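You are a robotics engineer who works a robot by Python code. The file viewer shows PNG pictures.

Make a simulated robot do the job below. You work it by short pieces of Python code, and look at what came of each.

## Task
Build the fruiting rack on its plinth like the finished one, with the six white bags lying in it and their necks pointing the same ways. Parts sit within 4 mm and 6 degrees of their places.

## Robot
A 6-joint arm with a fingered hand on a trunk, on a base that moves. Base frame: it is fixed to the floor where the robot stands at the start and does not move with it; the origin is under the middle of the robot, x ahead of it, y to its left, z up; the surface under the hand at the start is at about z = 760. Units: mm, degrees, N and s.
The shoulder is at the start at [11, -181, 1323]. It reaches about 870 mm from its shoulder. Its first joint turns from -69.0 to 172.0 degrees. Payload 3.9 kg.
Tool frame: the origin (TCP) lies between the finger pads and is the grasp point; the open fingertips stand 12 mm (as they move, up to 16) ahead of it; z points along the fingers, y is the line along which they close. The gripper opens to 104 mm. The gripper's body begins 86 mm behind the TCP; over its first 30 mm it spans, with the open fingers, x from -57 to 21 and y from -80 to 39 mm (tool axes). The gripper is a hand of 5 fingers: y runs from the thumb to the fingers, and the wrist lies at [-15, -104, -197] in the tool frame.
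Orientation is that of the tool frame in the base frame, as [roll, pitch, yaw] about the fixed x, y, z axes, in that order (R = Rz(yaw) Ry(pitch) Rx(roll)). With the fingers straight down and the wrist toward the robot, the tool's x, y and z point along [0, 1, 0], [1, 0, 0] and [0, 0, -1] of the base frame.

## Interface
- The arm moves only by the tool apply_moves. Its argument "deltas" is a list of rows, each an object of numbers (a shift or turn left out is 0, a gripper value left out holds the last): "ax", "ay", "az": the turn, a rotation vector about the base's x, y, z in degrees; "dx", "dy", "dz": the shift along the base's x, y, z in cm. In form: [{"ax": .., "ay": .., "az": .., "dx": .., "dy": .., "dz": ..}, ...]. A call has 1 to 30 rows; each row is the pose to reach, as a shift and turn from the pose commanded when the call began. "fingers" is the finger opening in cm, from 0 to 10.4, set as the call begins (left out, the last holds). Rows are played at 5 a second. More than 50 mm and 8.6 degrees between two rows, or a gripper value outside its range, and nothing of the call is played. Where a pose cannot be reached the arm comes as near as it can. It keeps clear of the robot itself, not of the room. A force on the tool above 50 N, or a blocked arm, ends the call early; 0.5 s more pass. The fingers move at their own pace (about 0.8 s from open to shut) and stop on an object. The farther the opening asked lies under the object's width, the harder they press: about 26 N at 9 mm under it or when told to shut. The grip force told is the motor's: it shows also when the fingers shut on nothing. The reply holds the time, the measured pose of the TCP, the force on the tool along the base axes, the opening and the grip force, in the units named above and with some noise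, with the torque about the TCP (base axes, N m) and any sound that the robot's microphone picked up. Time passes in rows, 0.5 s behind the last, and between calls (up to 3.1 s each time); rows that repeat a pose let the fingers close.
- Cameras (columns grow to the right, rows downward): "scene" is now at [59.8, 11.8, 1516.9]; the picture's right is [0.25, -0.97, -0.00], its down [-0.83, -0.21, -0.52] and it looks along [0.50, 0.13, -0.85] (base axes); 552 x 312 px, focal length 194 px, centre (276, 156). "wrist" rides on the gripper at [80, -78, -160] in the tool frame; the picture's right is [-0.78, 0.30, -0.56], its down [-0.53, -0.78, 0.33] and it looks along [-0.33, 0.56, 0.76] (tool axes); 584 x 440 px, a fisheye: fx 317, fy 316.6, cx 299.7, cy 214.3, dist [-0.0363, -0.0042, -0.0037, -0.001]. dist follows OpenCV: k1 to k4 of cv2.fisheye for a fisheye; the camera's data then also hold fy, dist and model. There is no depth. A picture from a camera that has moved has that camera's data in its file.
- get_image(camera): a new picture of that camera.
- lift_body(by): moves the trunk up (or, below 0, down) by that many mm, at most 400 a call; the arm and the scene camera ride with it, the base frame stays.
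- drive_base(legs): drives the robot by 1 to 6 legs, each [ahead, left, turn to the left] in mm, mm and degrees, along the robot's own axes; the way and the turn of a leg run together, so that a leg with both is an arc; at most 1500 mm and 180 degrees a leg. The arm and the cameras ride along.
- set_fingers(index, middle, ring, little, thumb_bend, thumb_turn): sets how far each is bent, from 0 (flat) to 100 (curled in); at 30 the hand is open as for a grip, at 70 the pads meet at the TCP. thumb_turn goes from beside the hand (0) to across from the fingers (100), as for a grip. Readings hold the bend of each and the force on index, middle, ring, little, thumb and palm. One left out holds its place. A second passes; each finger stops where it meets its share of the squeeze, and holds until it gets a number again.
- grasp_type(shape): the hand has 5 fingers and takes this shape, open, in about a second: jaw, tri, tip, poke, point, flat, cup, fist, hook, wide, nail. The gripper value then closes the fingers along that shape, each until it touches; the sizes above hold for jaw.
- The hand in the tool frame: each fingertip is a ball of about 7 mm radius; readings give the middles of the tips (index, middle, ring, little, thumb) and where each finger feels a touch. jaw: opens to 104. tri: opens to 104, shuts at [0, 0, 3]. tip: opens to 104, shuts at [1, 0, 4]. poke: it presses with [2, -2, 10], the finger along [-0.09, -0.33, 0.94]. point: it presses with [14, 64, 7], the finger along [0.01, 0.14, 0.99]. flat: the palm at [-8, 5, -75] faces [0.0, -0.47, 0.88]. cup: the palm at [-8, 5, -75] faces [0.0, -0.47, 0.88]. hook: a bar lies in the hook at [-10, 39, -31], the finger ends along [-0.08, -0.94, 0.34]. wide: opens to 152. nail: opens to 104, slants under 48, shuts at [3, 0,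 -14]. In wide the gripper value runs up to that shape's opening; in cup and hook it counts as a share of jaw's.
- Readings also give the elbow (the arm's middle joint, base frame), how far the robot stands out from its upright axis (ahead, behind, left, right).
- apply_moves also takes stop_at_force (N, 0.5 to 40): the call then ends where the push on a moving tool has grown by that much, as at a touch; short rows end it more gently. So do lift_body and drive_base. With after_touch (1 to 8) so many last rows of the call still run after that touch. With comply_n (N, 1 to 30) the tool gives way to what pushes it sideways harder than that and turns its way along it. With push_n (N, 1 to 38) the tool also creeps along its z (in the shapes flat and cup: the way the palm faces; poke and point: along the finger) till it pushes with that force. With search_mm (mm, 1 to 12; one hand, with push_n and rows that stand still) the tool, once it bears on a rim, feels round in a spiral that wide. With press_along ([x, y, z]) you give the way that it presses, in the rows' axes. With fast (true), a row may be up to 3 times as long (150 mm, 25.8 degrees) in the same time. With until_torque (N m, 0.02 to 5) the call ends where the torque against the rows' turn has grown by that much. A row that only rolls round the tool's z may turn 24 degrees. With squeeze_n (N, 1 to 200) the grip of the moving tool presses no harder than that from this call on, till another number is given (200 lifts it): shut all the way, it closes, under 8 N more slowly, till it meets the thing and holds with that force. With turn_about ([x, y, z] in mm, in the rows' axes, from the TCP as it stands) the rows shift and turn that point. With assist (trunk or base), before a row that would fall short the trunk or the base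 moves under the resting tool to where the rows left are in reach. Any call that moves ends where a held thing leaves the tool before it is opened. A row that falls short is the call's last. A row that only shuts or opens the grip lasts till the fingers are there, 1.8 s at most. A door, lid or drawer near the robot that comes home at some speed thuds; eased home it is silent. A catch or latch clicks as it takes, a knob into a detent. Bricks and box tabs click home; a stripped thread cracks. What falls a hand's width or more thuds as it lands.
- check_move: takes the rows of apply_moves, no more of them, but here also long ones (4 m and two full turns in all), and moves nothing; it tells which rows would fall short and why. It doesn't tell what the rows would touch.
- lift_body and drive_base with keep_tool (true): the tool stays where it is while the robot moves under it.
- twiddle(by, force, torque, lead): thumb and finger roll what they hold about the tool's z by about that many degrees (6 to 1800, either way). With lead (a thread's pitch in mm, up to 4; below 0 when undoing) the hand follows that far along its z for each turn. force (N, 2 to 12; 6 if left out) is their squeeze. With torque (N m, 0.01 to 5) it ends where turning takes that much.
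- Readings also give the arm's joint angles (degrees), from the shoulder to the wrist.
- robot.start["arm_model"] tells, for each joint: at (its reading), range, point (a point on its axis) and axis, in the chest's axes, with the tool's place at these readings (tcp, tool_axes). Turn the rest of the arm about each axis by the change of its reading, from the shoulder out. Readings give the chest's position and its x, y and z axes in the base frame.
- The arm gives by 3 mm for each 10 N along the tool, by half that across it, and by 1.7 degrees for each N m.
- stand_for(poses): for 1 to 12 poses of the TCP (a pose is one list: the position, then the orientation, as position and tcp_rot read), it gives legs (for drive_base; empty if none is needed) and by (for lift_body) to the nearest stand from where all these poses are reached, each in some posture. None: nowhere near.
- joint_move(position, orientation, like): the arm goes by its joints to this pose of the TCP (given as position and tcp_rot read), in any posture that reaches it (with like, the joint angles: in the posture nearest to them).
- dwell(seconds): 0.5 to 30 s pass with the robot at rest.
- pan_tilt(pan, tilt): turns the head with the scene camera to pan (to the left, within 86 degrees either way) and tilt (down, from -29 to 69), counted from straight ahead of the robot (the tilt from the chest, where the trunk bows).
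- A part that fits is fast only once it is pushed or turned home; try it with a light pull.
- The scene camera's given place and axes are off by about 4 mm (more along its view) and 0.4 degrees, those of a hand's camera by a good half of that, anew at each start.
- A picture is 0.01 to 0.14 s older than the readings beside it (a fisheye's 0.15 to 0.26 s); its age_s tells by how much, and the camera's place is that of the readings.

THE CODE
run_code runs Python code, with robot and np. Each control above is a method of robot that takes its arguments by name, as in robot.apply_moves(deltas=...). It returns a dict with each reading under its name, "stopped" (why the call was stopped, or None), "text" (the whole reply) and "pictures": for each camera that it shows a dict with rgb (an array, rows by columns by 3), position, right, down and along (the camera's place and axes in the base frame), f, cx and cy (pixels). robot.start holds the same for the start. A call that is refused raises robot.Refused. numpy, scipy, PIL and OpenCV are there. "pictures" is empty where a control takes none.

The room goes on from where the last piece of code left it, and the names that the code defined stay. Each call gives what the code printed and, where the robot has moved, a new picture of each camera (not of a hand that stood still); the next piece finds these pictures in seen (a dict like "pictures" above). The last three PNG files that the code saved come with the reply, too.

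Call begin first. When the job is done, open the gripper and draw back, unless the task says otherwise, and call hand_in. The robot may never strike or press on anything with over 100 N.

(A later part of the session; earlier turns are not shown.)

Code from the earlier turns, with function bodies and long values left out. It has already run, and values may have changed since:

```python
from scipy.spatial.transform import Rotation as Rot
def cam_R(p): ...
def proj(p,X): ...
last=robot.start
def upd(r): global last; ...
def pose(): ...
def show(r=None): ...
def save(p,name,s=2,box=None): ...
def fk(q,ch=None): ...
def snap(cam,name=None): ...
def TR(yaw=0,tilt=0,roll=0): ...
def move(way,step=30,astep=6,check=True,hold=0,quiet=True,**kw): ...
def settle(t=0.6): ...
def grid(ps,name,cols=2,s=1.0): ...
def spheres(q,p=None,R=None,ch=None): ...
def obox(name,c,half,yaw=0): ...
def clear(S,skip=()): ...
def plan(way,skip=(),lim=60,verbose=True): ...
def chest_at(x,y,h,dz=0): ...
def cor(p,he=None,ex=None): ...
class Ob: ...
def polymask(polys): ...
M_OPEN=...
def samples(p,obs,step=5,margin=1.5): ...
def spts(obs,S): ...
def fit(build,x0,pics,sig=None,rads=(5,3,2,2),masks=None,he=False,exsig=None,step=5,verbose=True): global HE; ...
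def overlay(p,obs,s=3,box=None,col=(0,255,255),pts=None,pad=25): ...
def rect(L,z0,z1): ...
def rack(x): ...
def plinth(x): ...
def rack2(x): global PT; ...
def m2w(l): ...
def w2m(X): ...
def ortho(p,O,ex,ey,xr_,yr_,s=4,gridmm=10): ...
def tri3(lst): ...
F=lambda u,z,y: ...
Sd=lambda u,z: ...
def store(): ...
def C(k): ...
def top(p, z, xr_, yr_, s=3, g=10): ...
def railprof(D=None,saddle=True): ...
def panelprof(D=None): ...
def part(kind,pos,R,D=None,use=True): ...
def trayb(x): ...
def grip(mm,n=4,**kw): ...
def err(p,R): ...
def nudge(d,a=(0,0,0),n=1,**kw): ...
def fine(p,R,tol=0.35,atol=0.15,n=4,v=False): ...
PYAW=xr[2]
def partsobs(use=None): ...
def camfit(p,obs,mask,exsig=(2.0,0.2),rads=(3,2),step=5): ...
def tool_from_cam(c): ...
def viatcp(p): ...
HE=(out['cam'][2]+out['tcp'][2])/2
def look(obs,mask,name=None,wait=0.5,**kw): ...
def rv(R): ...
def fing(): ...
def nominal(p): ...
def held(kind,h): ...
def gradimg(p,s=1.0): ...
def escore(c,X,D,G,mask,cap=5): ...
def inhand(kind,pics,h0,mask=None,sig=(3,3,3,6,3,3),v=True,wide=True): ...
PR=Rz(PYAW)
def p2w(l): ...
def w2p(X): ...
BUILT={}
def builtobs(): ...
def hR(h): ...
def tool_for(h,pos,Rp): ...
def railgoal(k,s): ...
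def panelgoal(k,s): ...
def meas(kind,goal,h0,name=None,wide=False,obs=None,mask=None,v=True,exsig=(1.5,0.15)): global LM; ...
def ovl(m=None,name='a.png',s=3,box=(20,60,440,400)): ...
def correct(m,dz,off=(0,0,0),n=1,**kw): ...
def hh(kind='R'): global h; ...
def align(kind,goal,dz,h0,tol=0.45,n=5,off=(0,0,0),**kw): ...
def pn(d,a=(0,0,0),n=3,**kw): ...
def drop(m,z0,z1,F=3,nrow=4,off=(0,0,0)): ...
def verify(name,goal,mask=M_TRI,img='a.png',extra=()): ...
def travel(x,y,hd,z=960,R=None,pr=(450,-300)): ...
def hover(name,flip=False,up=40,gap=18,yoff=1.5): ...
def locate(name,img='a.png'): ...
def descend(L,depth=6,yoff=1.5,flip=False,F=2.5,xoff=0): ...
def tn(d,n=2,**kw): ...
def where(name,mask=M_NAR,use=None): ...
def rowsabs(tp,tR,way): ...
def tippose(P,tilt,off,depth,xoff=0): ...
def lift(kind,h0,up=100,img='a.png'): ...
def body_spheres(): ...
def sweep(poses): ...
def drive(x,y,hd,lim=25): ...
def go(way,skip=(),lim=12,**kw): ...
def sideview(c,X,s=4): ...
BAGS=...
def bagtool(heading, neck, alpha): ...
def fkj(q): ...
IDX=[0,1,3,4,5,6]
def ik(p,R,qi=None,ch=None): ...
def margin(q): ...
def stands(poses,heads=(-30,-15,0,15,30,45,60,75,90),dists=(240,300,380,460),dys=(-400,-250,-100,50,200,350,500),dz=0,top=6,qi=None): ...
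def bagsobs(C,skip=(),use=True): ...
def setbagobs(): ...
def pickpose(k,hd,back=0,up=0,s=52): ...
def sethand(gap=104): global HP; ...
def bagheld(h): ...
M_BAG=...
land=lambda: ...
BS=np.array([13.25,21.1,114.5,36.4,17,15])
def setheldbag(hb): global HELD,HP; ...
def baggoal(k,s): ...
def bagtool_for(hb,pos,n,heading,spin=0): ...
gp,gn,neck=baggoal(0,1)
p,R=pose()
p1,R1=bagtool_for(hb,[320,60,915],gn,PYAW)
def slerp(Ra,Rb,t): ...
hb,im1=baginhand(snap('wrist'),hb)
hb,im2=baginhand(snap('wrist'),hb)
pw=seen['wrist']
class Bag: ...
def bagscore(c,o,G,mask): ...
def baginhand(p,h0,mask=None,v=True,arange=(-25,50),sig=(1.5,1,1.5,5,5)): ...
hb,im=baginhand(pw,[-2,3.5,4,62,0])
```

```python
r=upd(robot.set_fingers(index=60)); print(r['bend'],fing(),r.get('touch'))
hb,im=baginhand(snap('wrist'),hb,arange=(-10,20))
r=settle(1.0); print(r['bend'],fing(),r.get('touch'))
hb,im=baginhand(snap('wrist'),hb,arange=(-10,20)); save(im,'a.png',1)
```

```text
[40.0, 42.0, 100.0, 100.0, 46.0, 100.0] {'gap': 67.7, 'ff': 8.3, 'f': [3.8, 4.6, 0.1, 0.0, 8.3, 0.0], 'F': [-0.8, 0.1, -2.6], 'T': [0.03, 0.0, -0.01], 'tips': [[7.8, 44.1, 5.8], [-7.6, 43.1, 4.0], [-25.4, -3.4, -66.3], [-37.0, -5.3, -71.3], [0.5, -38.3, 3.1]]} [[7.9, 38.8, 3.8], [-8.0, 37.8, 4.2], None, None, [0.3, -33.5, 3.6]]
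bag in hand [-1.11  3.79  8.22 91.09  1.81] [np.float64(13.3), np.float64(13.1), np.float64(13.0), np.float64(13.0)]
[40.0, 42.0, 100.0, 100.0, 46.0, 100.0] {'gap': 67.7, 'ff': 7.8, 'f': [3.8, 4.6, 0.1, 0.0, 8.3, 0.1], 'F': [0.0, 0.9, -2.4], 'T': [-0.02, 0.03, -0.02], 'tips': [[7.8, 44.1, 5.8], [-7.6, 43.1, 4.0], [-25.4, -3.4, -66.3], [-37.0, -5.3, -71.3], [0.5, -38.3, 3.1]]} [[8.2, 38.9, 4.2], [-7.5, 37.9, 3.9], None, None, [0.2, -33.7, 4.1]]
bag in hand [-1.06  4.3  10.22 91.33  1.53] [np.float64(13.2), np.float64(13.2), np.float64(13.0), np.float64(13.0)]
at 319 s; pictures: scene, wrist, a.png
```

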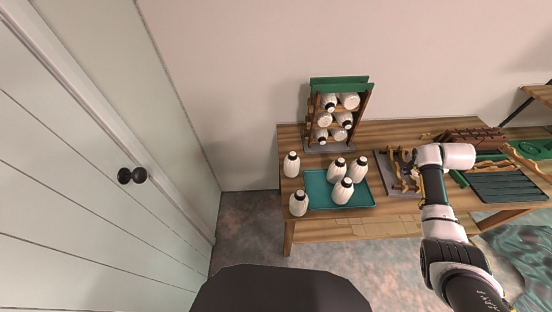

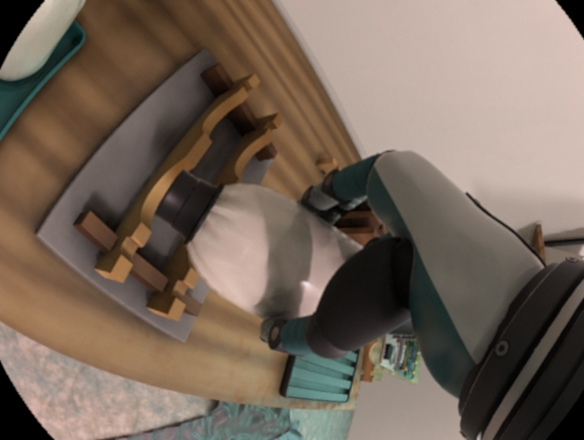

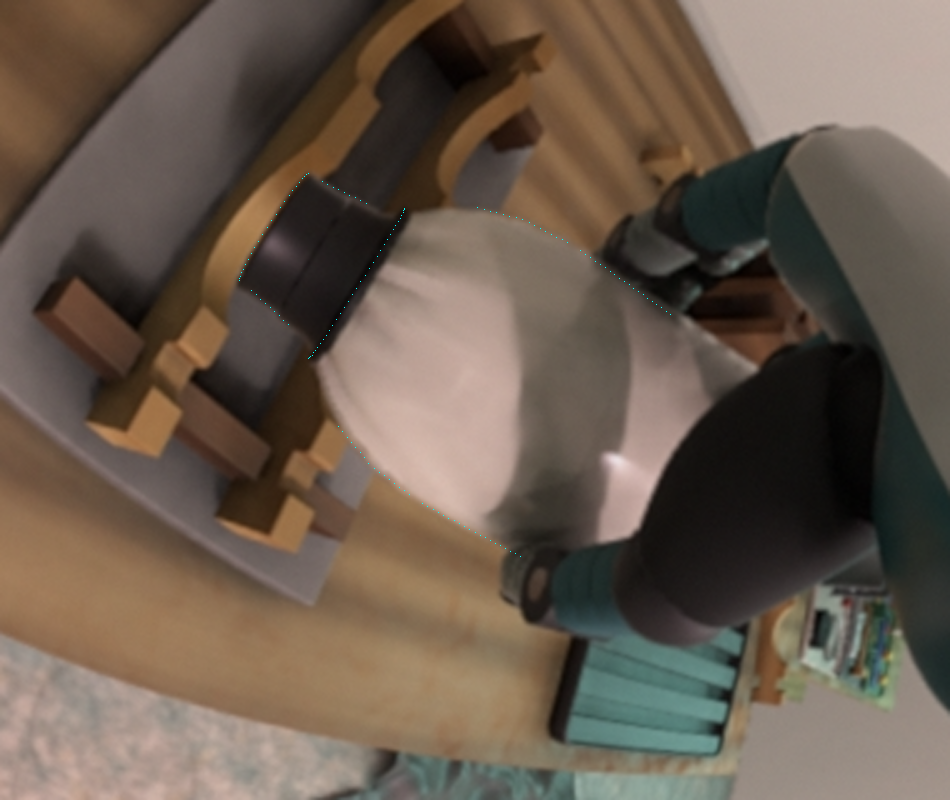

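```python
p_now=seen['wrist']
for pp in (pw,p_now):
    x,im=baginhand(pp,[-1,2.5,4,91,1],arange=(-5,5),sig=(3,1,4,5,5))
p2=snap('wrist'); x,im=baginhand(p2,[-1,2.5,4,91,1],arange=(-5,5),sig=(3,1,4,5,5))
print(np.abs(p2['rgb'].astype(int)-p_now['rgb'])[160:330,150:330].mean(),np.abs(pw['rgb'].astype(int)-p_now['rgb'])[160:330,150:330].mean())
```

```text
bag in hand [-0.75  4.98  8.58 90.7   2.41] [np.float64(13.4), np.float64(13.4), np.float64(13.1), np.float64(13.0)]
bag in hand [-1.03  4.23 10.59 91.09  1.61] [np.float64(13.2), np.float64(13.2), np.float64(13.0), np.float64(13.0)]
bag in hand [-1.05  4.21 10.44 91.19  1.6 ] [np.float64(13.3), np.float64(13.3), np.float64(13.1), np.float64(13.0)]
5.705337690631808 7.896699346405229
at 319 s; pictures: none, as the robot has not moved
```

```python
hb=x; setheldbag(hb)
def bagmeas(goal,h0,arange=(-5,7.5),sig=(3,1,4,5,5),img='a.png',wait=0.5):
    global BM
    if wait: settle(wait)
    p=snap('wrist'); hb,_=baginhand(p,h0,arange=arange,sig=sig,v=False)
    c0=cor(viatcp(p)); tp,tR=tool_from_cam(c0); cc,nn=bagheld(hb)
    blk=lambda tp,tR,C_:[Ob(rect(70,-35,35),100,tp+tR@(cc+nn*5),np.array([np.cross(tR@nn,[0,0,1])/np.linalg.norm(np.cross(tR@nn,[0,0,1])),tR@nn,np.cross(np.cross(tR@nn,[0,0,1]),tR@nn)/np.linalg.norm(np.cross(tR@nn,[0,0,1]))]).T,use=False)]
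    ob=builtobs()+placedbags(c0['position'],False)
    c=camfit(viatcp(p),ob+blk(tp,tR,0),M_BAG,exsig=(1.0,0.1),rads=(4,3,2),step=4); tp,tR=tool_from_cam(c)
    pos,n=tp+tR@cc,tR@nn
    print('hb',hb,'| err',(pos-goal[0])@PR,'cap err',(pos+88*n-goal[0]-88*goal[1])@PR,'n',n@PR,'F',last['force'],last['finger forces'],'shift',tp-p['tcp'])
    BM=dict(hb=hb,tp=tp,tR=tR,pos=pos,n=n,c=c,goal=goal,p=p)
    if img: save(overlay(c,ob+[Bag(pos,n,c['position'])],2.5,(10,20,450,440)),img,1)
    return BM
def placedbags(C_,use=True): return [Bag(v[0],v[1],C_,use) for n,v in BUILT.items() if n[0]=='B']
goal=(gp,gn)
go(bagtool_for(hb,[312,88,890],gn,PYAW),step=25,astep=6,lim=0)
drive(-128,600,0,lim=0)
bm=bagmeas(goal,[-1,2.5,8,91,1])
```

```text
plan [308.  89. 900.] q [ 37.  34.   0.  52.  43. -60. -26.] ikerr 0 {'built': (21, 19)} every row is in reach
drive clearance [21, 21]
base [-131.9  606.1    0. ]
hb [-1.87  3.79  9.79 88.88 -0.69] | err [-0.13 -4.03 46.24] cap err [-3.33 -4.15 49.61] n [-0.04  1.    0.04] F [0.1, 0.6, -3.0] [3.8, 4.8, 0.0, 0.0, 8.4, 0.1] shift [-0.16  0.38  0.05]
at 323 s; pictures: scene, wrist, a.png
```

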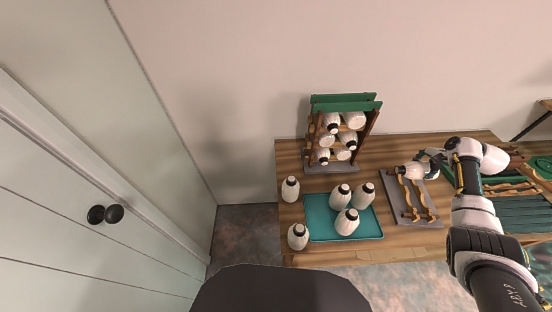

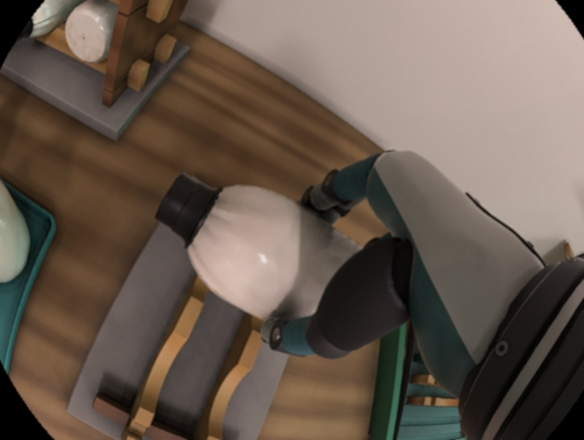

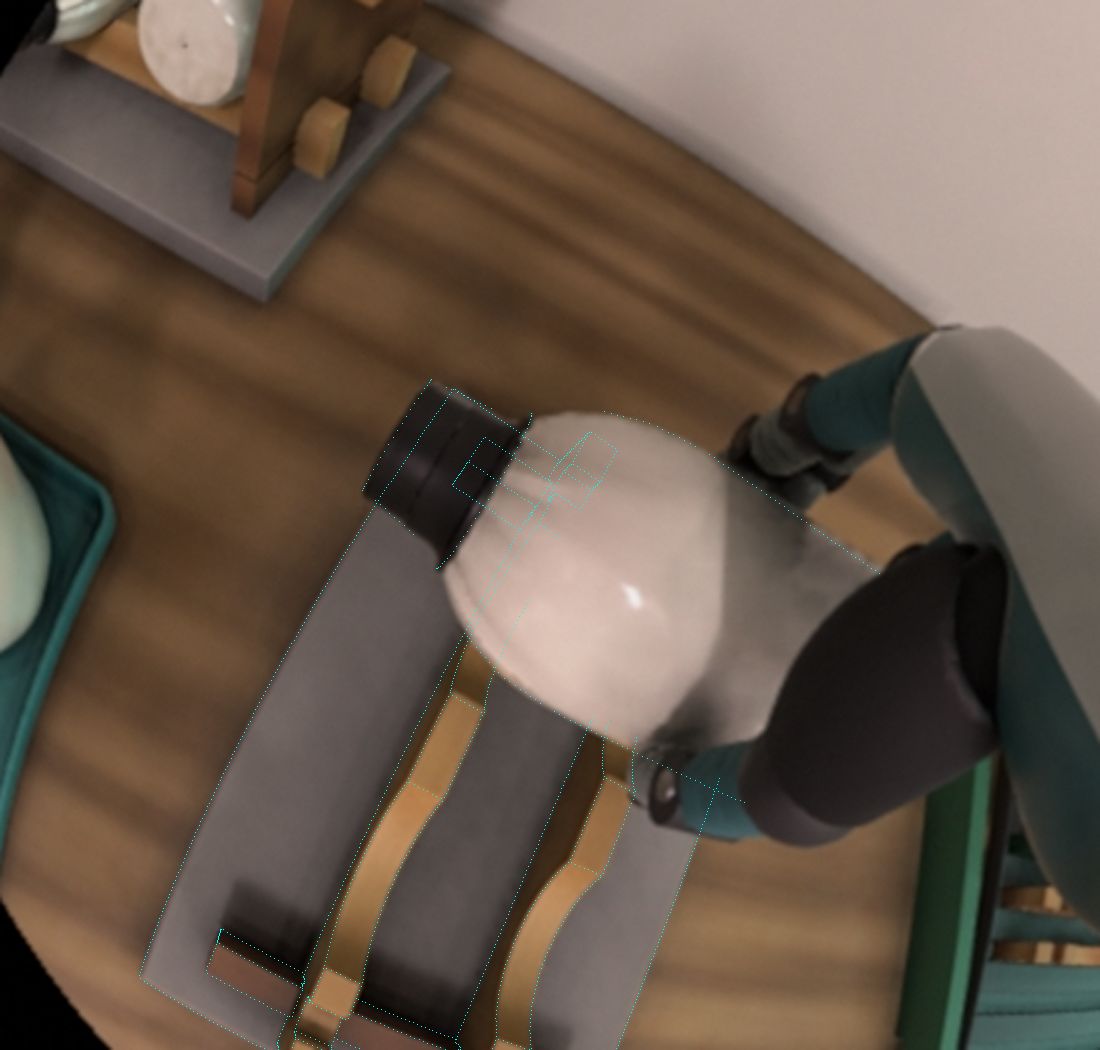

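```python
def bagcorrect(bm,dz,heading,spin=0,off=(0,0,0),n=3,**kw):
    tp,tR=bagtool_for(bm['hb'],bm['goal'][0]+[0,0,dz]+PR@np.array(off,float),bm['goal'][1],heading,spin)
    d=tp-bm['tp']; a=rv(tR@bm['tR'].T); n=max(n,int(np.ceil(np.linalg.norm(d)/12)),int(np.ceil(np.linalg.norm(a)/3)))
    r=nudge(d,a,n,**kw); print('bagcorrect',d,a,(r['stopped'] or 'free')[:30]); return r
bagcorrect(bm,9,PYAW,stop_at_force=4); bm=bagmeas(goal,[-1,2.5,9,90,0],img=None)
bagcorrect(bm,-6,PYAW,n=5,stop_at_force=2.5); bm=bagmeas(goal,[-1,2.5,9,90,0]); print(settle(1)['mean force'])
```

```text
bagcorrect [  0.12   4.54 -37.32] [-2.19 -0.13 -2.08] free
hb [-1.84  3.06  7.38 96.17  1.63] | err [-1.25  0.57 10.62] cap err [ 2.36 -0.21 -0.51] n [ 0.04  0.99 -0.13] F [0.6, -0.4, -3.0] [3.8, 4.8, 0.0, 0.0, 8.4, 0.0] shift [-0.23 -0.91 -0.14]
bagcorrect [  1.18  -1.63 -16.44] [ 7.26 -0.11  2.37] stopped in row 5: the force on
hb [-2.05  3.04  6.87 96.13  1.09] | err [ 1.37 -1.18 -0.74] cap err [ 1.19 -1.22 -3.38] n [-0.    1.   -0.03] F [1.2, 0.2, -1.3] [4.0, 5.1, 0.1, 0.0, 8.2, 0.0] shift [-0.58  0.11 -0.26]
[0.7, 0.0, -0.98]
at 329 s; pictures: scene, wrist, a.png
```

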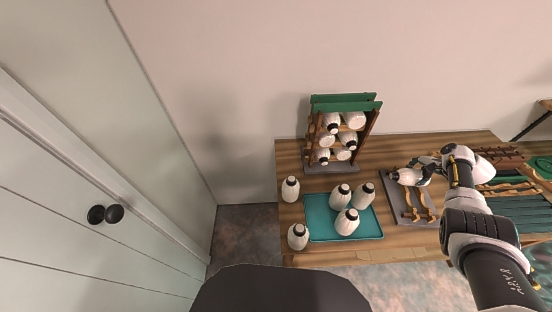

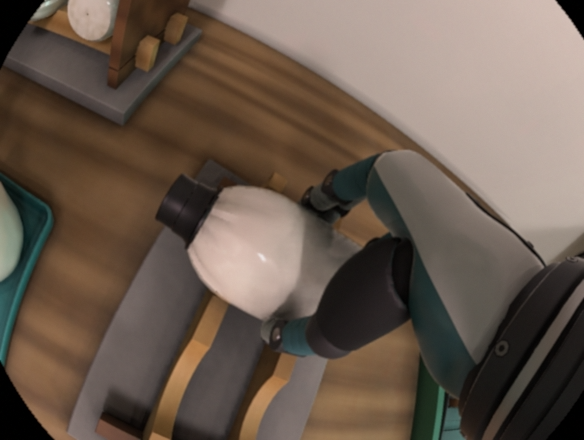

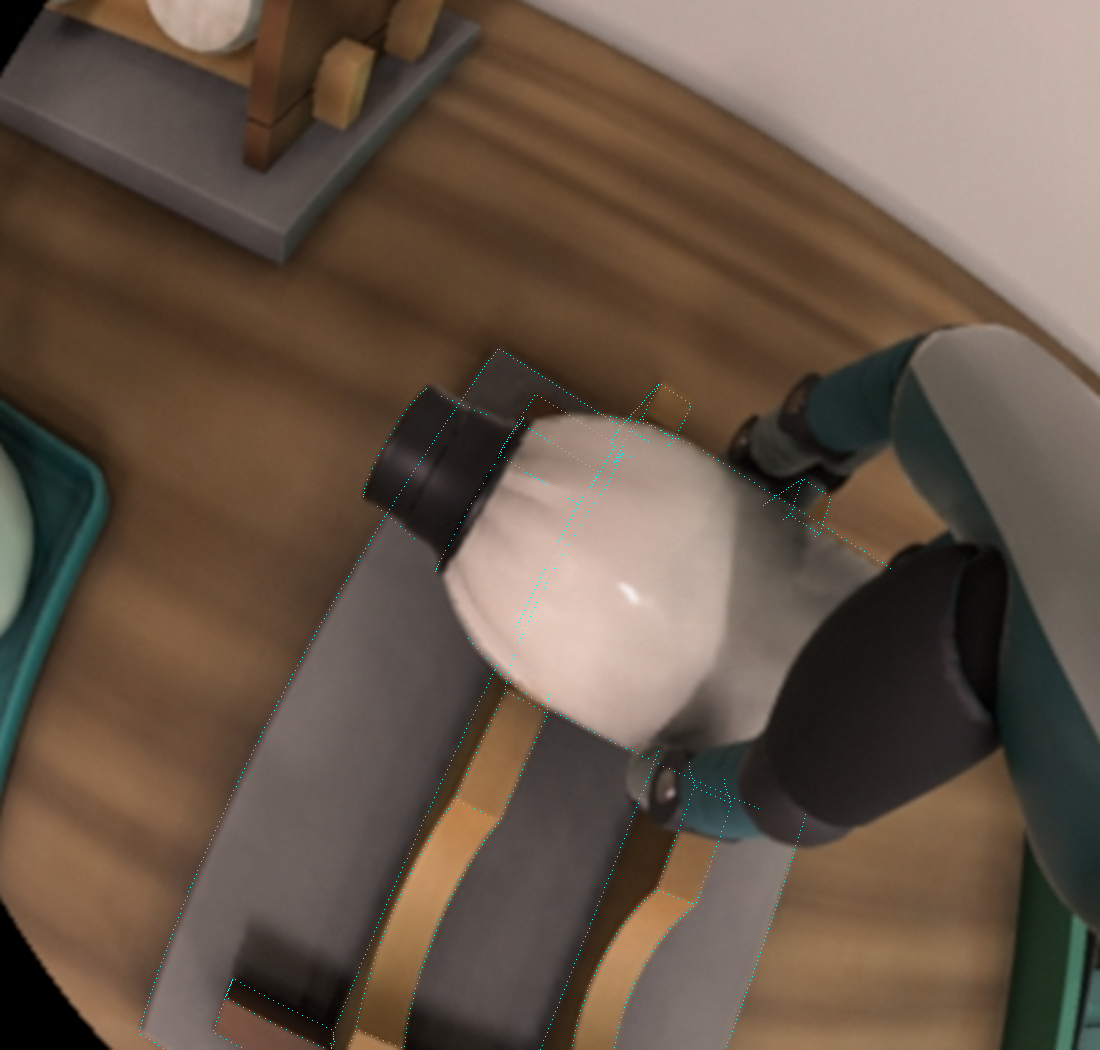

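```python
pn((-0.5,1,-1),n=2); print(settle(1)['mean force'])
r=grip(88,5); print(fing()); pn((0,0,70),n=5)
def bagverify(name,goal,mask=M_OPEN,img='a.png',pics=None):
    if pics is None: settle(0.5); pics=[snap('wrist','v_'+name)]
    ob=builtobs(); Cs=[cor(viatcp(p))['position'] for p in pics]; out_=[]
    for p,C_ in zip(pics,Cs):
        oth=[Bag(v[0],v[1],C_,False) for n,v in BUILT.items() if n[0]=='B' and n!=name]
        c=camfit(viatcp(p),ob+oth+[Bag(goal[0],goal[1],C_,False)],mask,exsig=(1.0,0.1),rads=(4,3,2),step=4)
        Rn=cam_R(c)@Rot.from_rotvec(np.radians(HE[3:])).as_matrix().T; pc=dict(c); pc['position']=c['position']-Rn@HE[:3]; pc['right'],pc['down'],pc['along']=Rn.T
        fc=Bag(goal[0],goal[1],C_).face; ob2=[Ob(o.prof,o.t,o.pos,o.R,False) for o in ob]
        b=lambda x:[Bag(goal[0]+PR@x[:3],goal[1]+PR@[np.radians(x[3]),0,np.radians(x[4])],c['position'],face=fc)]+oth+ob2
        x,_=fit(b,np.zeros(5),[pc],sig=[1,4,1,1,1],masks=[mask],rads=(7,5,3,2),step=2,verbose=False); print('bagverify',name,x); out_.append(x)
    if img: save(overlay(c,ob+b(x)[:1]+oth,2.5),img,1)
    return out_
BUILT['B1']=goal; HELD=np.zeros((0,4)); sethand(104); bagverify('B1',goal)
```

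```text
[0.64, -0.84, 1.15]
{'gap': 90.0, 'ff': 0.1, 'f': [0.0, 0.0, 5.1, 0.0, 0.1, 0.1], 'F': [0.2, 0.1, 5.7], 'T': [-0.18, -0.08, -0.01], 'tips': [[9.3, 50.8, 4.0], [-8.2, 50.9, 4.0], [-24.8, -6.8, -54.2], [-35.6, -8.5, -62.0], [0.4, -51.8, 3.3]]}
bagverify B1 [ 1.21 -0.91 -0.54  0.26  0.09]
at 335 s; pictures: scene, wrist, a.png
```

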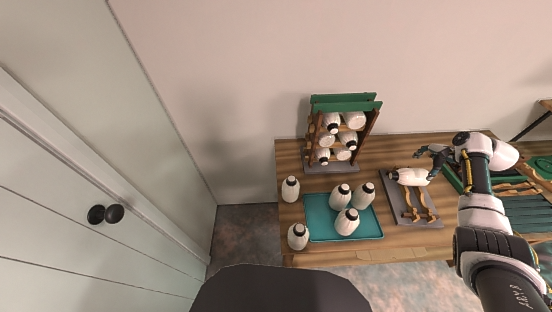

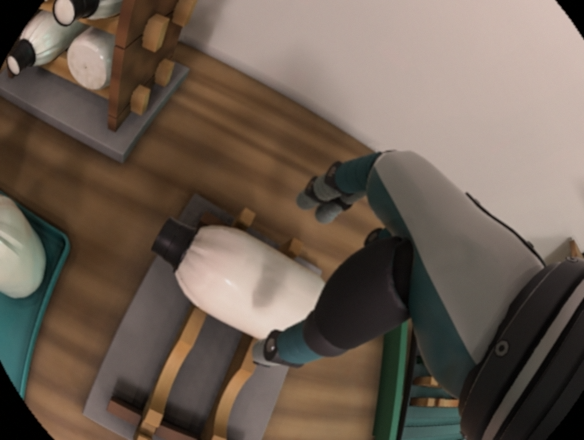

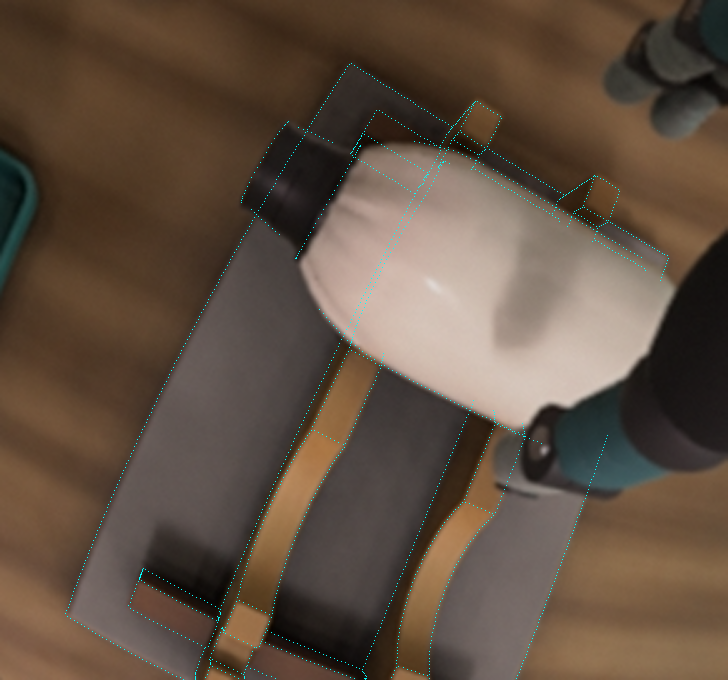

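```python
store(); obox('built',p2w([0,0,20]),(125,66,22),PYAW); obox('builtB1',p2w([47.5,19,63]),(36,69,36),PYAW)
hd=-30
print('pick'); stands([pickpose('D',hd,90,30,56),pickpose('D',hd,0,0,56),pickpose('D',hd,0,160,56)],top=4,heads=(0,10,20,30),dists=(240,300,380),dys=(150,250,320,400))
gp,gn,neck=baggoal(0,-1); print(gp,gn)
hb0=np.array([-3.5,3,5.5,60,0])
print('place'); res=stands([bagtool_for(hb0,gp+[0,0,110],gn,180+PYAW,-12),bagtool_for(hb0,gp,gn,180+PYAW,-12)],heads=(45,60,75,90),dists=(240,300,380),dys=(-400,-300,-200,-100,0),top=8)
for r_ in res[:8]:
    ch=chest_at(*r_[1]); q=np.zeros(7); q[IDX]=r_[2][1]; print(r_[1],{n:v for n,v in clear(spheres(q,ch=ch)).items() if v[0]<120})
```

```text
pick
  36 (-251, 524, 20) [[-24, 46, 86, 10, 3, 107], [-6, 31, 79, 62, -10, 40], [-18, 48, 102, 13, -17, 107]]
  36 (-261, 594, 10) [[-3, 48, 80, 97, -21, 18], [11, 31, 61, 94, -25, 1], [1, 42, 94, 54, -28, 58]]
  34 (-191, 674, 0) [[4, 48, 71, 111, -35, -1], [15, 33, 56, 102, -36, -11], [2, 46, 93, 75, -32, 39]]
  32 (-130, 674, 0) [[-12, 57, 79, 132, -27, -12], [0, 38, 71, 108, -30, -8], [-16, 58, 104, 78, -17, 47]]
[342.66  87.55 844.78] [ 0.01 -1.    0.  ]
place
  46 (-137, -318, 90) [[-17, 82, 98, 110, -50, -111], [-4, 54, 84, 87, -63, -118]]
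  38 (-151, -218, 75) [[-1, 62, 103, 92, -73, -110], [3, 44, 89, 78, -77, -123]]
  34 (-178, -18, 60) [[-26, 92, 107, 126, -52, -138], [-9, 55, 95, 91, -76, -136]]
  31 (-57, -318, 90) [[-19, 78, 113, 93, -46, -91], [-8, 49, 99, 75, -62, -104]]
  25 (-70, -218, 75) [[-6, 58, 119, 82, -71, -97], [-5, 39, 104, 69, -76, -112]]
  24 (-111, 82, 45) [[-17, 78, 120, 107, -67, -130], [-11, 47, 107, 83, -86, -138]]
  24 (-84, -118, 60) [[0, 46, 120, 80, -89, -106], [-1, 31, 106, 66, -89, -122]]
  23 (-164, -118, 60) [[9, 48, 104, 84, -92, -117], [9, 35, 89, 71, -90, -131]]
(-137, -318, 90) {'table': (54, 0), 'built': (-10, 0), 'builtB1': (-13, 4)}
(-151, -218, 75) {'table': (61, 0), 'built': (-3, 0), 'builtB1': (-10, 4)}
(-178, -18, 60) {'table': (62, 0), 'built': (-2, 0), 'builtB1': (-13, 4)}
(-57, -318, 90) {'table': (61, 0), 'built': (-2, 0), 'builtB1': (-16, 4)}
(-70, -218, 75) {'table': (56, 0), 'built': (-8, 0), 'builtB1': (-16, 4)}
(-111, 82, 45) {'table': (60, 0), 'built': (-4, 0), 'builtB1': (-5, 4)}
(-84, -118, 60) {'table': (63, 0), 'built': (-1, 0), 'builtB1': (-14, 4)}
(-164, -118, 60) {'table': (60, 0), 'built': (-4, 0), 'builtB1': (-13, 4)}
at 335 s; pictures: none, as the robot has not moved
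```

```python
def jway(q1,n=None,qa=None):
    qa=np.array(last['joint angles']) if qa is None else qa; n=n or max(2,int(np.abs(q1-qa).max()/12))
    return [fk(qa+(q1-qa)*k/n)[:2] for k in range(1,n+1)]
def jgo(p,R,qi=None,lim=15,skip=(),dry=False,**kw):
    q1,e=ik(p,R,qi); assert e<1,e
    way=jway(q1)[:-1]+[(np.array(p,float),R)]
    if dry: 
        plan(way,skip=skip); print([np.round(w[0]).tolist() for w in way]); return
    return go(way,skip=skip,lim=lim,**kw)
grip(104,3)
go(([400,60,980],TR(0,0,10)))
drive(-175,655,0)
p,R=pickpose('D',hd,80,35,56)
go([(p+[-10,0,80],R),(p,R)]); settle(); show()
pb=snap('wrist'); c=C(pb); save(overlay(c,bagsobs(c['position'])+builtobs(),2.5,(0,0,584,440)),'a.png',1)
```

```text
plan [400  60 980] q [ 34.  46.   0.  63.  58. -71. -17.] ikerr 0 {'builtB1': (57, 1)} every row is in reach
drive clearance [85, 85]
base [-168.1  653.    -0.2]
plan [311. 236. 896.] q [ -3.  49.   0.  81. 106. -28.   6.] ikerr 0 {'built': (49, 7), 'bagD': (54, 4), 'builtB1': (41, 1)} every row is in reach
t 348.6 pos [309.1, 237.0, 895.7] rot [-179.8, -59.8, 59.5] F [0.7, -0.1, -0.8] T [0.0, 0.0, -0.01] gap 96.9 ff 0.1 [0.1, 0.0, 0.0, 0.0, 0.0, 0.0] stop None
   q [-5.0, 48.9, 0.0, 83.6, 103.9, -26.7, 9.2] elbow [-154.1, 223.9, 1101.2] base [-168.1, 653.0, -0.2] trunk [-425.0, 32.0]
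at 349 s; pictures: scene, wrist, a.png
```

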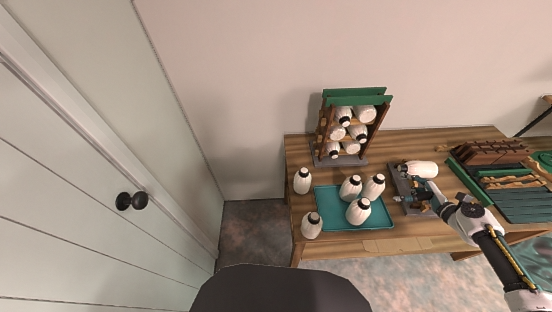

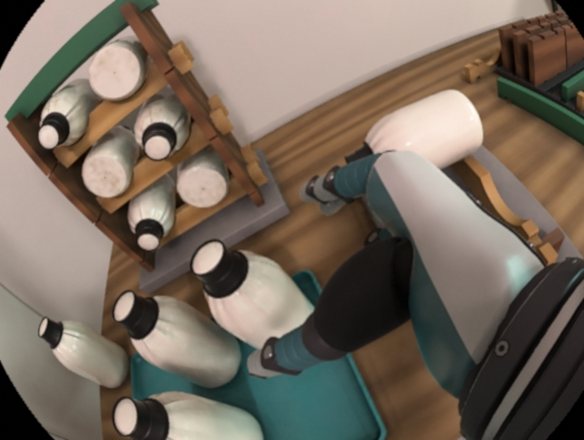

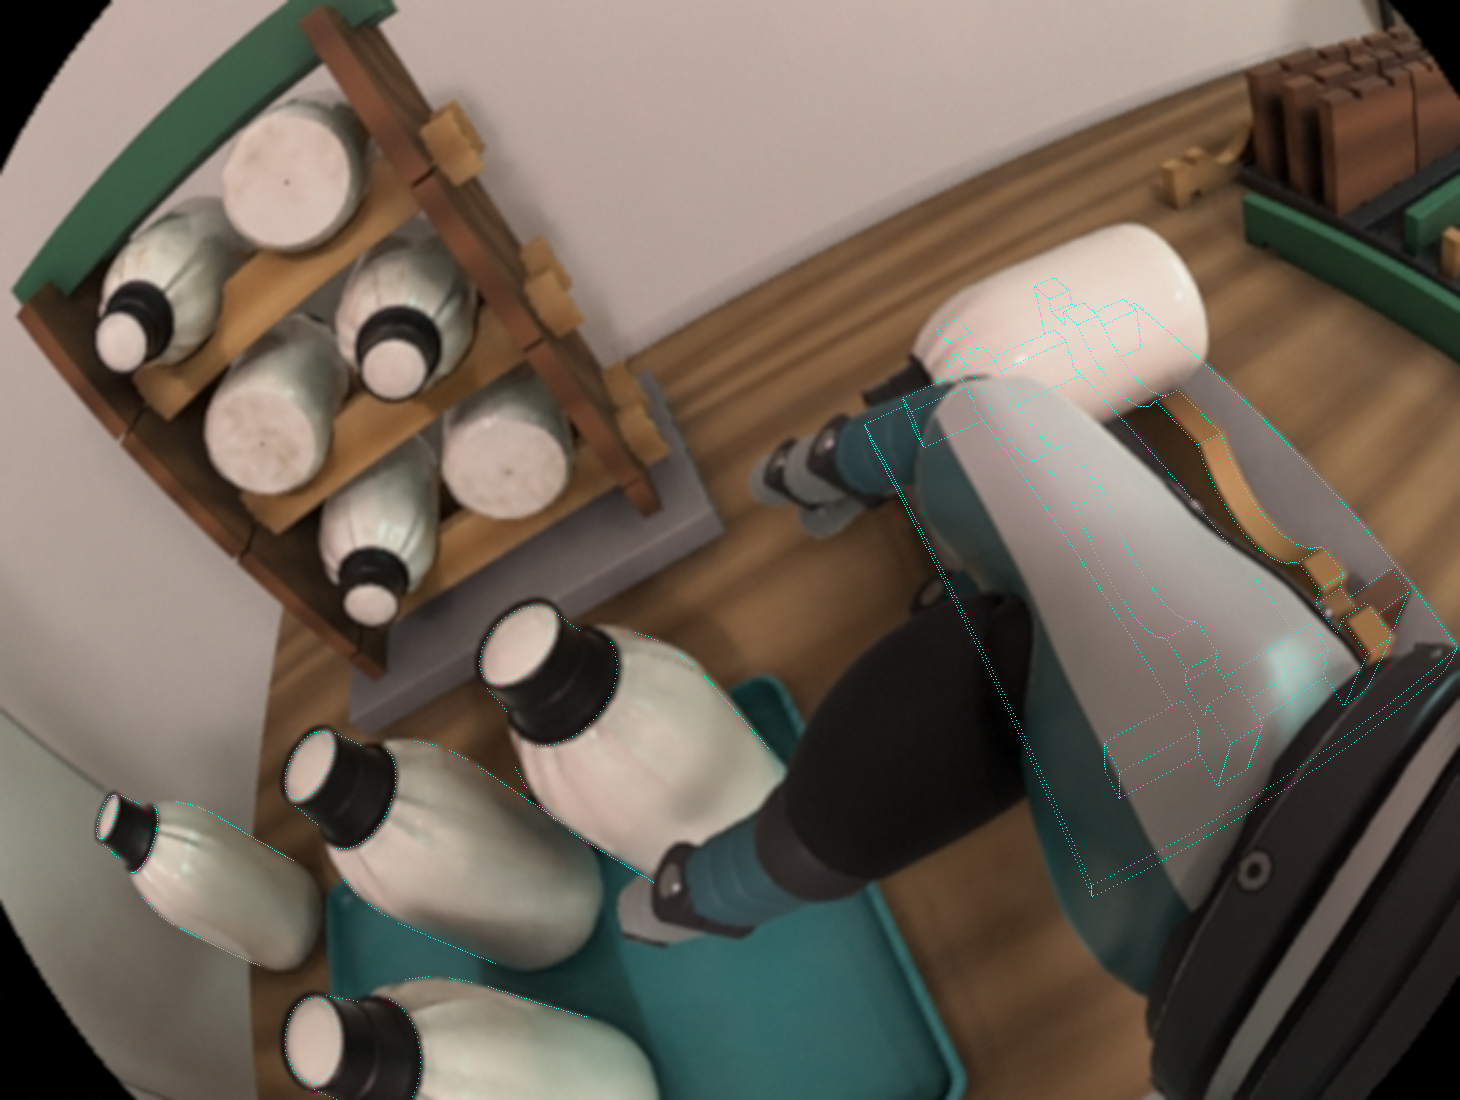

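```python
def bagpick(k,hd,s=56):
    p,R=pickpose(k,hd,0,0,s); p=p-R[:,1]*2.0
    pa=p-R[:,2]*45+[0,0,8]
    plan([(pa,R),(p,R)],skip=('bag'+k,'bag'+k+'n'))
    r=move([(pa,R),(p,R)],step=12,stop_at_force=2.5); assert not r['stopped']
    r=grip(0,6,squeeze_n=10); print(r['bend'],fing(),r.get('touch'))
    for i in range(3):
        f=last['finger forces']
        if f[0]<0.3*f[4]: r=upd(robot.set_fingers(index=62))
        elif f[1]<0.3*f[4]: r=upd(robot.set_fingers(middle=62))
        else: break
        print(r['bend'],fing(),r.get('touch'))
    h0=np.array([-(s-50)*0.866,2.5,3.5+(s-50)*0.5,60,0])
    hb,im=baginhand(snap('wrist'),h0,arange=(-7.5,7.5),sig=(1,1,1,5,5)); return hb,im
hb,im=bagpick('D',hd)
nudge((0,0,20),n=4); r=settle(0.5); print(fing()); hb,im2=baginhand(snap('wrist'),hb,arange=(-7.5,7.5),sig=(1,1,1,5,5)); grid([im,im2],'a.png',2,0.7)
```

```text
plan [344. 297. 821.] q [  7.  32.   0.  68.  97. -31.  -3.] ikerr 0 {'table': (35, 7), 'built': (21, 10), 'bagA': (18, 4), 'bagAn': (56, 4), 'bagC': (18, 4), 'bagCn': (58, 4), 'builtB1': (39, 6)} every row is in reach
[38.0, 43.0, 100.0, 100.0, 44.0, 99.0] {'gap': 75.1, 'ff': 9.9, 'f': [0.0, 7.1, 0.1, 0.0, 7.2, 0.0], 'F': [0.5, 0.8, -0.1], 'T': [-0.02, 0.0, 0.01], 'tips': [[8.1, 47.5, 6.1], [-9.2, 42.5, 4.2], [-25.5, -5.5, -64.4], [-37.6, -6.5, -69.4], [0.1, -39.9, 3.2]]} [None, [-8.8, 37.4, 4.0], None, None, [-0.1, -35.2, 3.9]]
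[40.0, 44.0, 100.0, 100.0, 44.0, 99.0] {'gap': 68.8, 'ff': 8.2, 'f': [4.3, 4.4, 0.0, 0.1, 8.8, 0.1], 'F': [-0.3, -0.3, -1.1], 'T': [0.02, 0.07, -0.02], 'tips': [[8.1, 43.1, 7.2], [-9.3, 40.7, 3.5], [-26.1, -4.0, -65.4], [-37.6, -6.5, -69.4], [0.7, -40.2, 2.5]]} [[9.2, 36.1, -11.7], [-8.1, 36.7, 3.5], None, None, [-0.1, -34.7, 1.3]]
bag in hand [-5.06  2.02  5.24 59.19 -0.61] [np.float64(12.8), np.float64(12.8), np.float64(12.6), np.float64(11.3)]
{'gap': 68.7, 'ff': 8.8, 'f': [3.9, 4.8, 0.0, 0.0, 8.8, 0.0], 'F': [0.6, -0.5, -2.6], 'T': [-0.03, 0.03, 0.03], 'tips': [[8.2, 41.4, 7.2], [-9.3, 40.7, 3.5], [-26.1, -4.0, -65.4], [-37.6, -6.5, -69.4], [-0.6, -41.2, 3.0]]}
bag in hand [-6.2   1.54  4.67 60.97 -1.66] [np.float64(12.2), np.float64(12.2), np.float64(12.2), np.float64(11.8)]
at 362 s; pictures: scene, wrist, a.png
```

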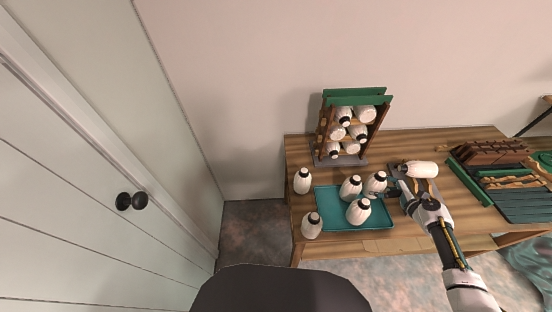

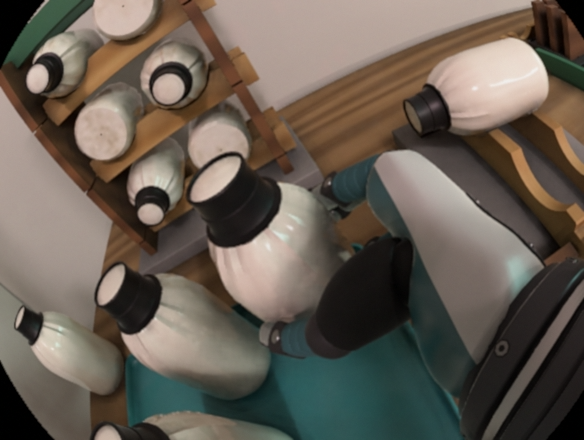

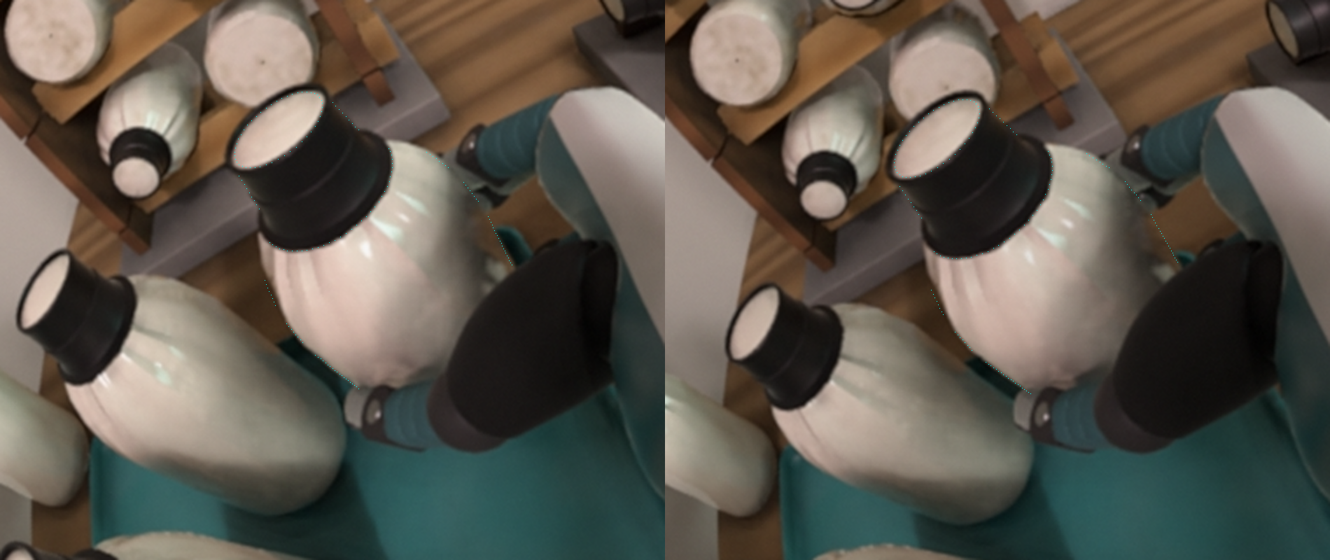

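```python
del BAGS['D']; setbagobs(); sethand(72); setheldbag(hb)
p,R=pose(); go(([p[0]-8,p[1]-15,985],R),skip=('table',),lim=5,step=20)
drive(-200,400,0)
drive(-165,-100,65)
goal=(gp,gn); hb,im=baginhand(snap('wrist'),hb,arange=(-7.5,15),sig=(1,1,1,5,5)); print(fing()); show()
p1,R1=bagtool_for(hb,gp+[0,0,110],gn,180+PYAW,-12)
jgo(p1,R1,qi=[0,60,0,100,90,-70,-115],dry=True)
```

```text
plan [337. 283. 985.] q [ -6.  51.   0. 100.  74. -26.  45.] ikerr 0 {'built': (58, 10), 'builtB1': (57, 6), 'bagA': (36, 4), 'bagAn': (55, 11), 'bagC': (22, 19), 'bagCn': (41, 19)} every row is in reach
drive clearance [64, 63]
base [-203.4  401.7   -0.1]
drive clearance [34, 0]
base [-166.1 -101.    65.2]
bag in hand [-6.88  1.88  3.83 61.93 -1.81] [np.float64(12.0), np.float64(12.0), np.float64(12.0), np.float64(10.9)]
{'gap': 68.2, 'ff': 8.0, 'f': [3.6, 4.5, 0.0, 0.0, 8.4, 0.0], 'F': [-0.4, 0.2, -3.6], 'T': [0.03, 0.02, 0.02], 'tips': [[8.2, 41.4, 7.2], [-9.3, 40.7, 3.5], [-26.1, -4.0, -65.4], [-37.6, -6.5, -69.4], [-0.6, -41.2, 3.0]]}
t 373.9 pos [385.3, 204.6, 985.9] rot [179.5, -60.1, 125.7] F [-0.4, 0.2, -3.6] T [0.03, 0.02, 0.02] gap 68.2 ff 8.0 [3.6, 4.5, 0.0, 0.0, 8.4, 0.0] stop None
   q [-6.1, 50.6, 0.0, 101.4, 72.2, -26.4, 46.4] elbow [237.4, -266.3, 1109.9] base [-166.1, -101.0, 65.2] trunk [-425.0, 32.0]
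plan [344.  80. 955.] q [ -10.   72.    0.  109.  101.  -67. -115.] ikerr 0 {'builtB1': (8, 19)} every row is in reach
[[374.0, 196.0, 977.0], [369.0, 185.0, 967.0], [365.0, 173.0, 959.0], [362.0, 160.0, 952.0], [360.0, 148.0, 947.0], [359.0, 136.0, 943.0], [358.0, 124.0, 941.0], [358.0, 114.0, 941.0], [357.0, 105.0, 941.0], [356.0, 97.0, 943.0], [354.0, 91.0, 946.0], [350.0, 85.0, 950.0], [344.0, 80.0, 955.0]]
at 374 s; pictures: scene, wrist
```

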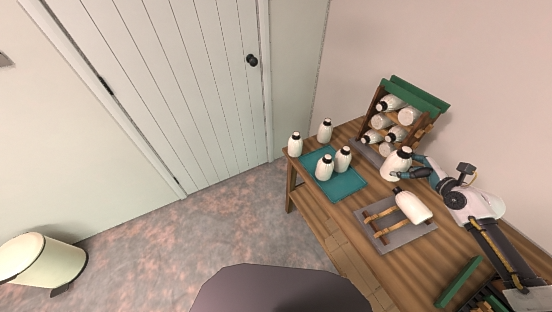

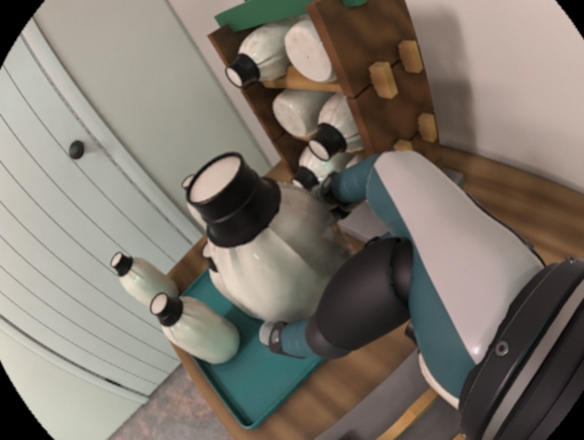

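```python
p1,R1=bagtool_for(hb,gp+[-10,0,150],gn,180+PYAW,-12)
jgo(p1,R1,qi=[0,60,0,100,90,-70,-115],step=25,astep=5); show()
bm=bagmeas(goal,hb,arange=(-7.5,20),sig=(1,1,1.5,5,5))
```

```text
plan [334.  80. 995.] q [ -19.   92.    0.  113.  118.  -52. -118.] ikerr 0 {'builtB1': (26, 19)} every row is in reach
t 388.1 pos [333.8, 79.3, 995.0] rot [-166.6, 27.3, -85.0] F [-0.4, -0.5, -2.8] T [-0.01, 0.03, -0.02] gap 68.3 ff 8.0 [4.0, 4.2, 0.0, 0.0, 8.0, 0.0] stop None
   q [-19.1, 93.1, 0.0, 114.7, 117.8, -50.8, -116.6] elbow [315.8, -278.0, 1329.7] base [-166.1, -101.0, 65.2] trunk [-425.0, 32.0]
hb [-6.14  0.97  2.96 62.62 -0.64] | err [ -8.8   -1.87 150.11] cap err [-10.87  -1.84 149.27] n [-0.02 -1.   -0.01] F [-0.7, -0.1, -3.0] [4.0, 4.2, 0.0, 0.0, 8.1, 0.0] shift [ 0.73 -0.46 -0.28]
at 389 s; pictures: scene, wrist, a.png
```

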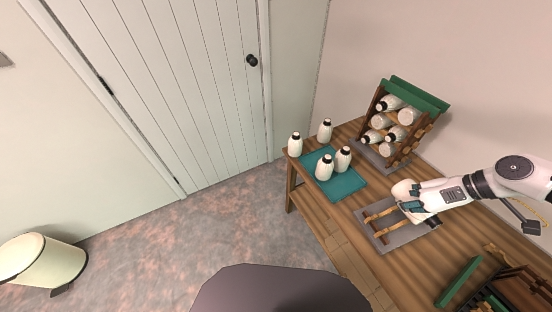

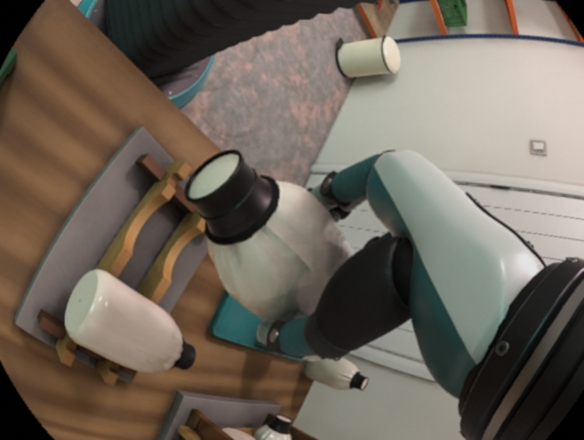

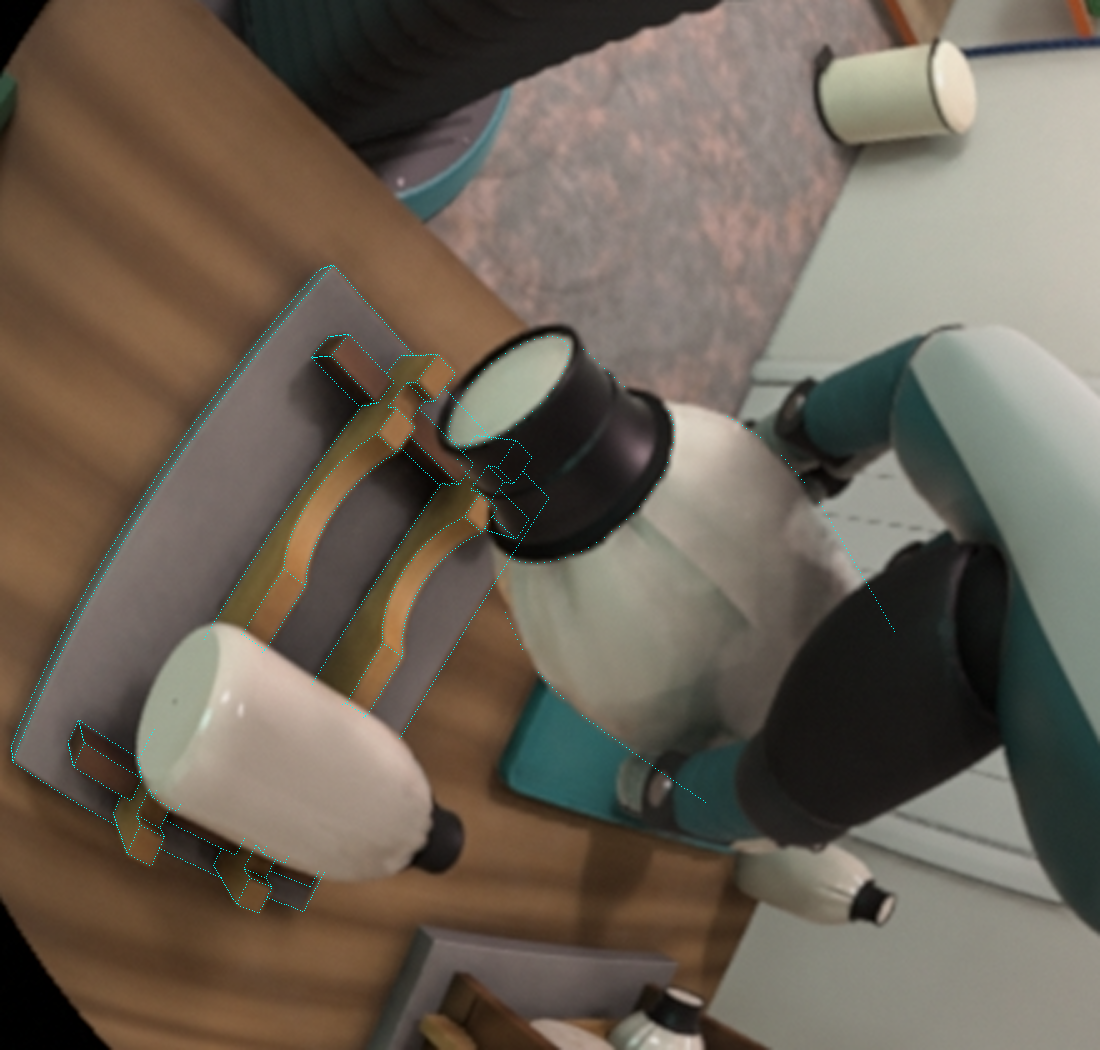

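```python
H_,SP=180+PYAW,-12
bagcorrect(bm,45,H_,SP,stop_at_force=3); bm=bagmeas(goal,hb,sig=(1,1,1.5,5,5),img=None)
bagcorrect(bm,10,H_,SP,stop_at_force=2.5); bm=bagmeas(goal,hb,sig=(1,1,1.5,5,5)); print(last.get('touch'))
```

```text
bagcorrect [   8.94    2.   -105.04] [-0.54 -0.18  1.35] free
hb [-6.25  1.03  2.42 62.81 -0.73] | err [-0.59  0.72 44.52] cap err [-0.08  0.72 44.33] n [ 0.01 -1.   -0.  ] F [-0.1, 0.4, -2.6] [4.2, 4.1, 0.1, 0.0, 8.0, 0.0] shift [ 2.36 -2.19 -2.21]
bagcorrect [  0.56  -0.72 -34.5 ] [-0.12 -0.03 -0.33] free
hb [-6.06  0.7   3.05 62.54 -0.46] | err [ 0.14  0.29 10.15] cap err [-0.62  0.29 10.16] n [-0.01 -1.    0.  ] F [0.3, 1.6, -2.8] [4.0, 4.2, 0.1, 0.1, 7.9, 0.0] shift [ 0.48 -0.84 -2.52]
[[7.8, 37.4, 0.9], [-8.4, 36.2, 4.3], None, None, [-0.5, -35.6, 2.5]]
at 396 s; pictures: scene, wrist, a.png
```

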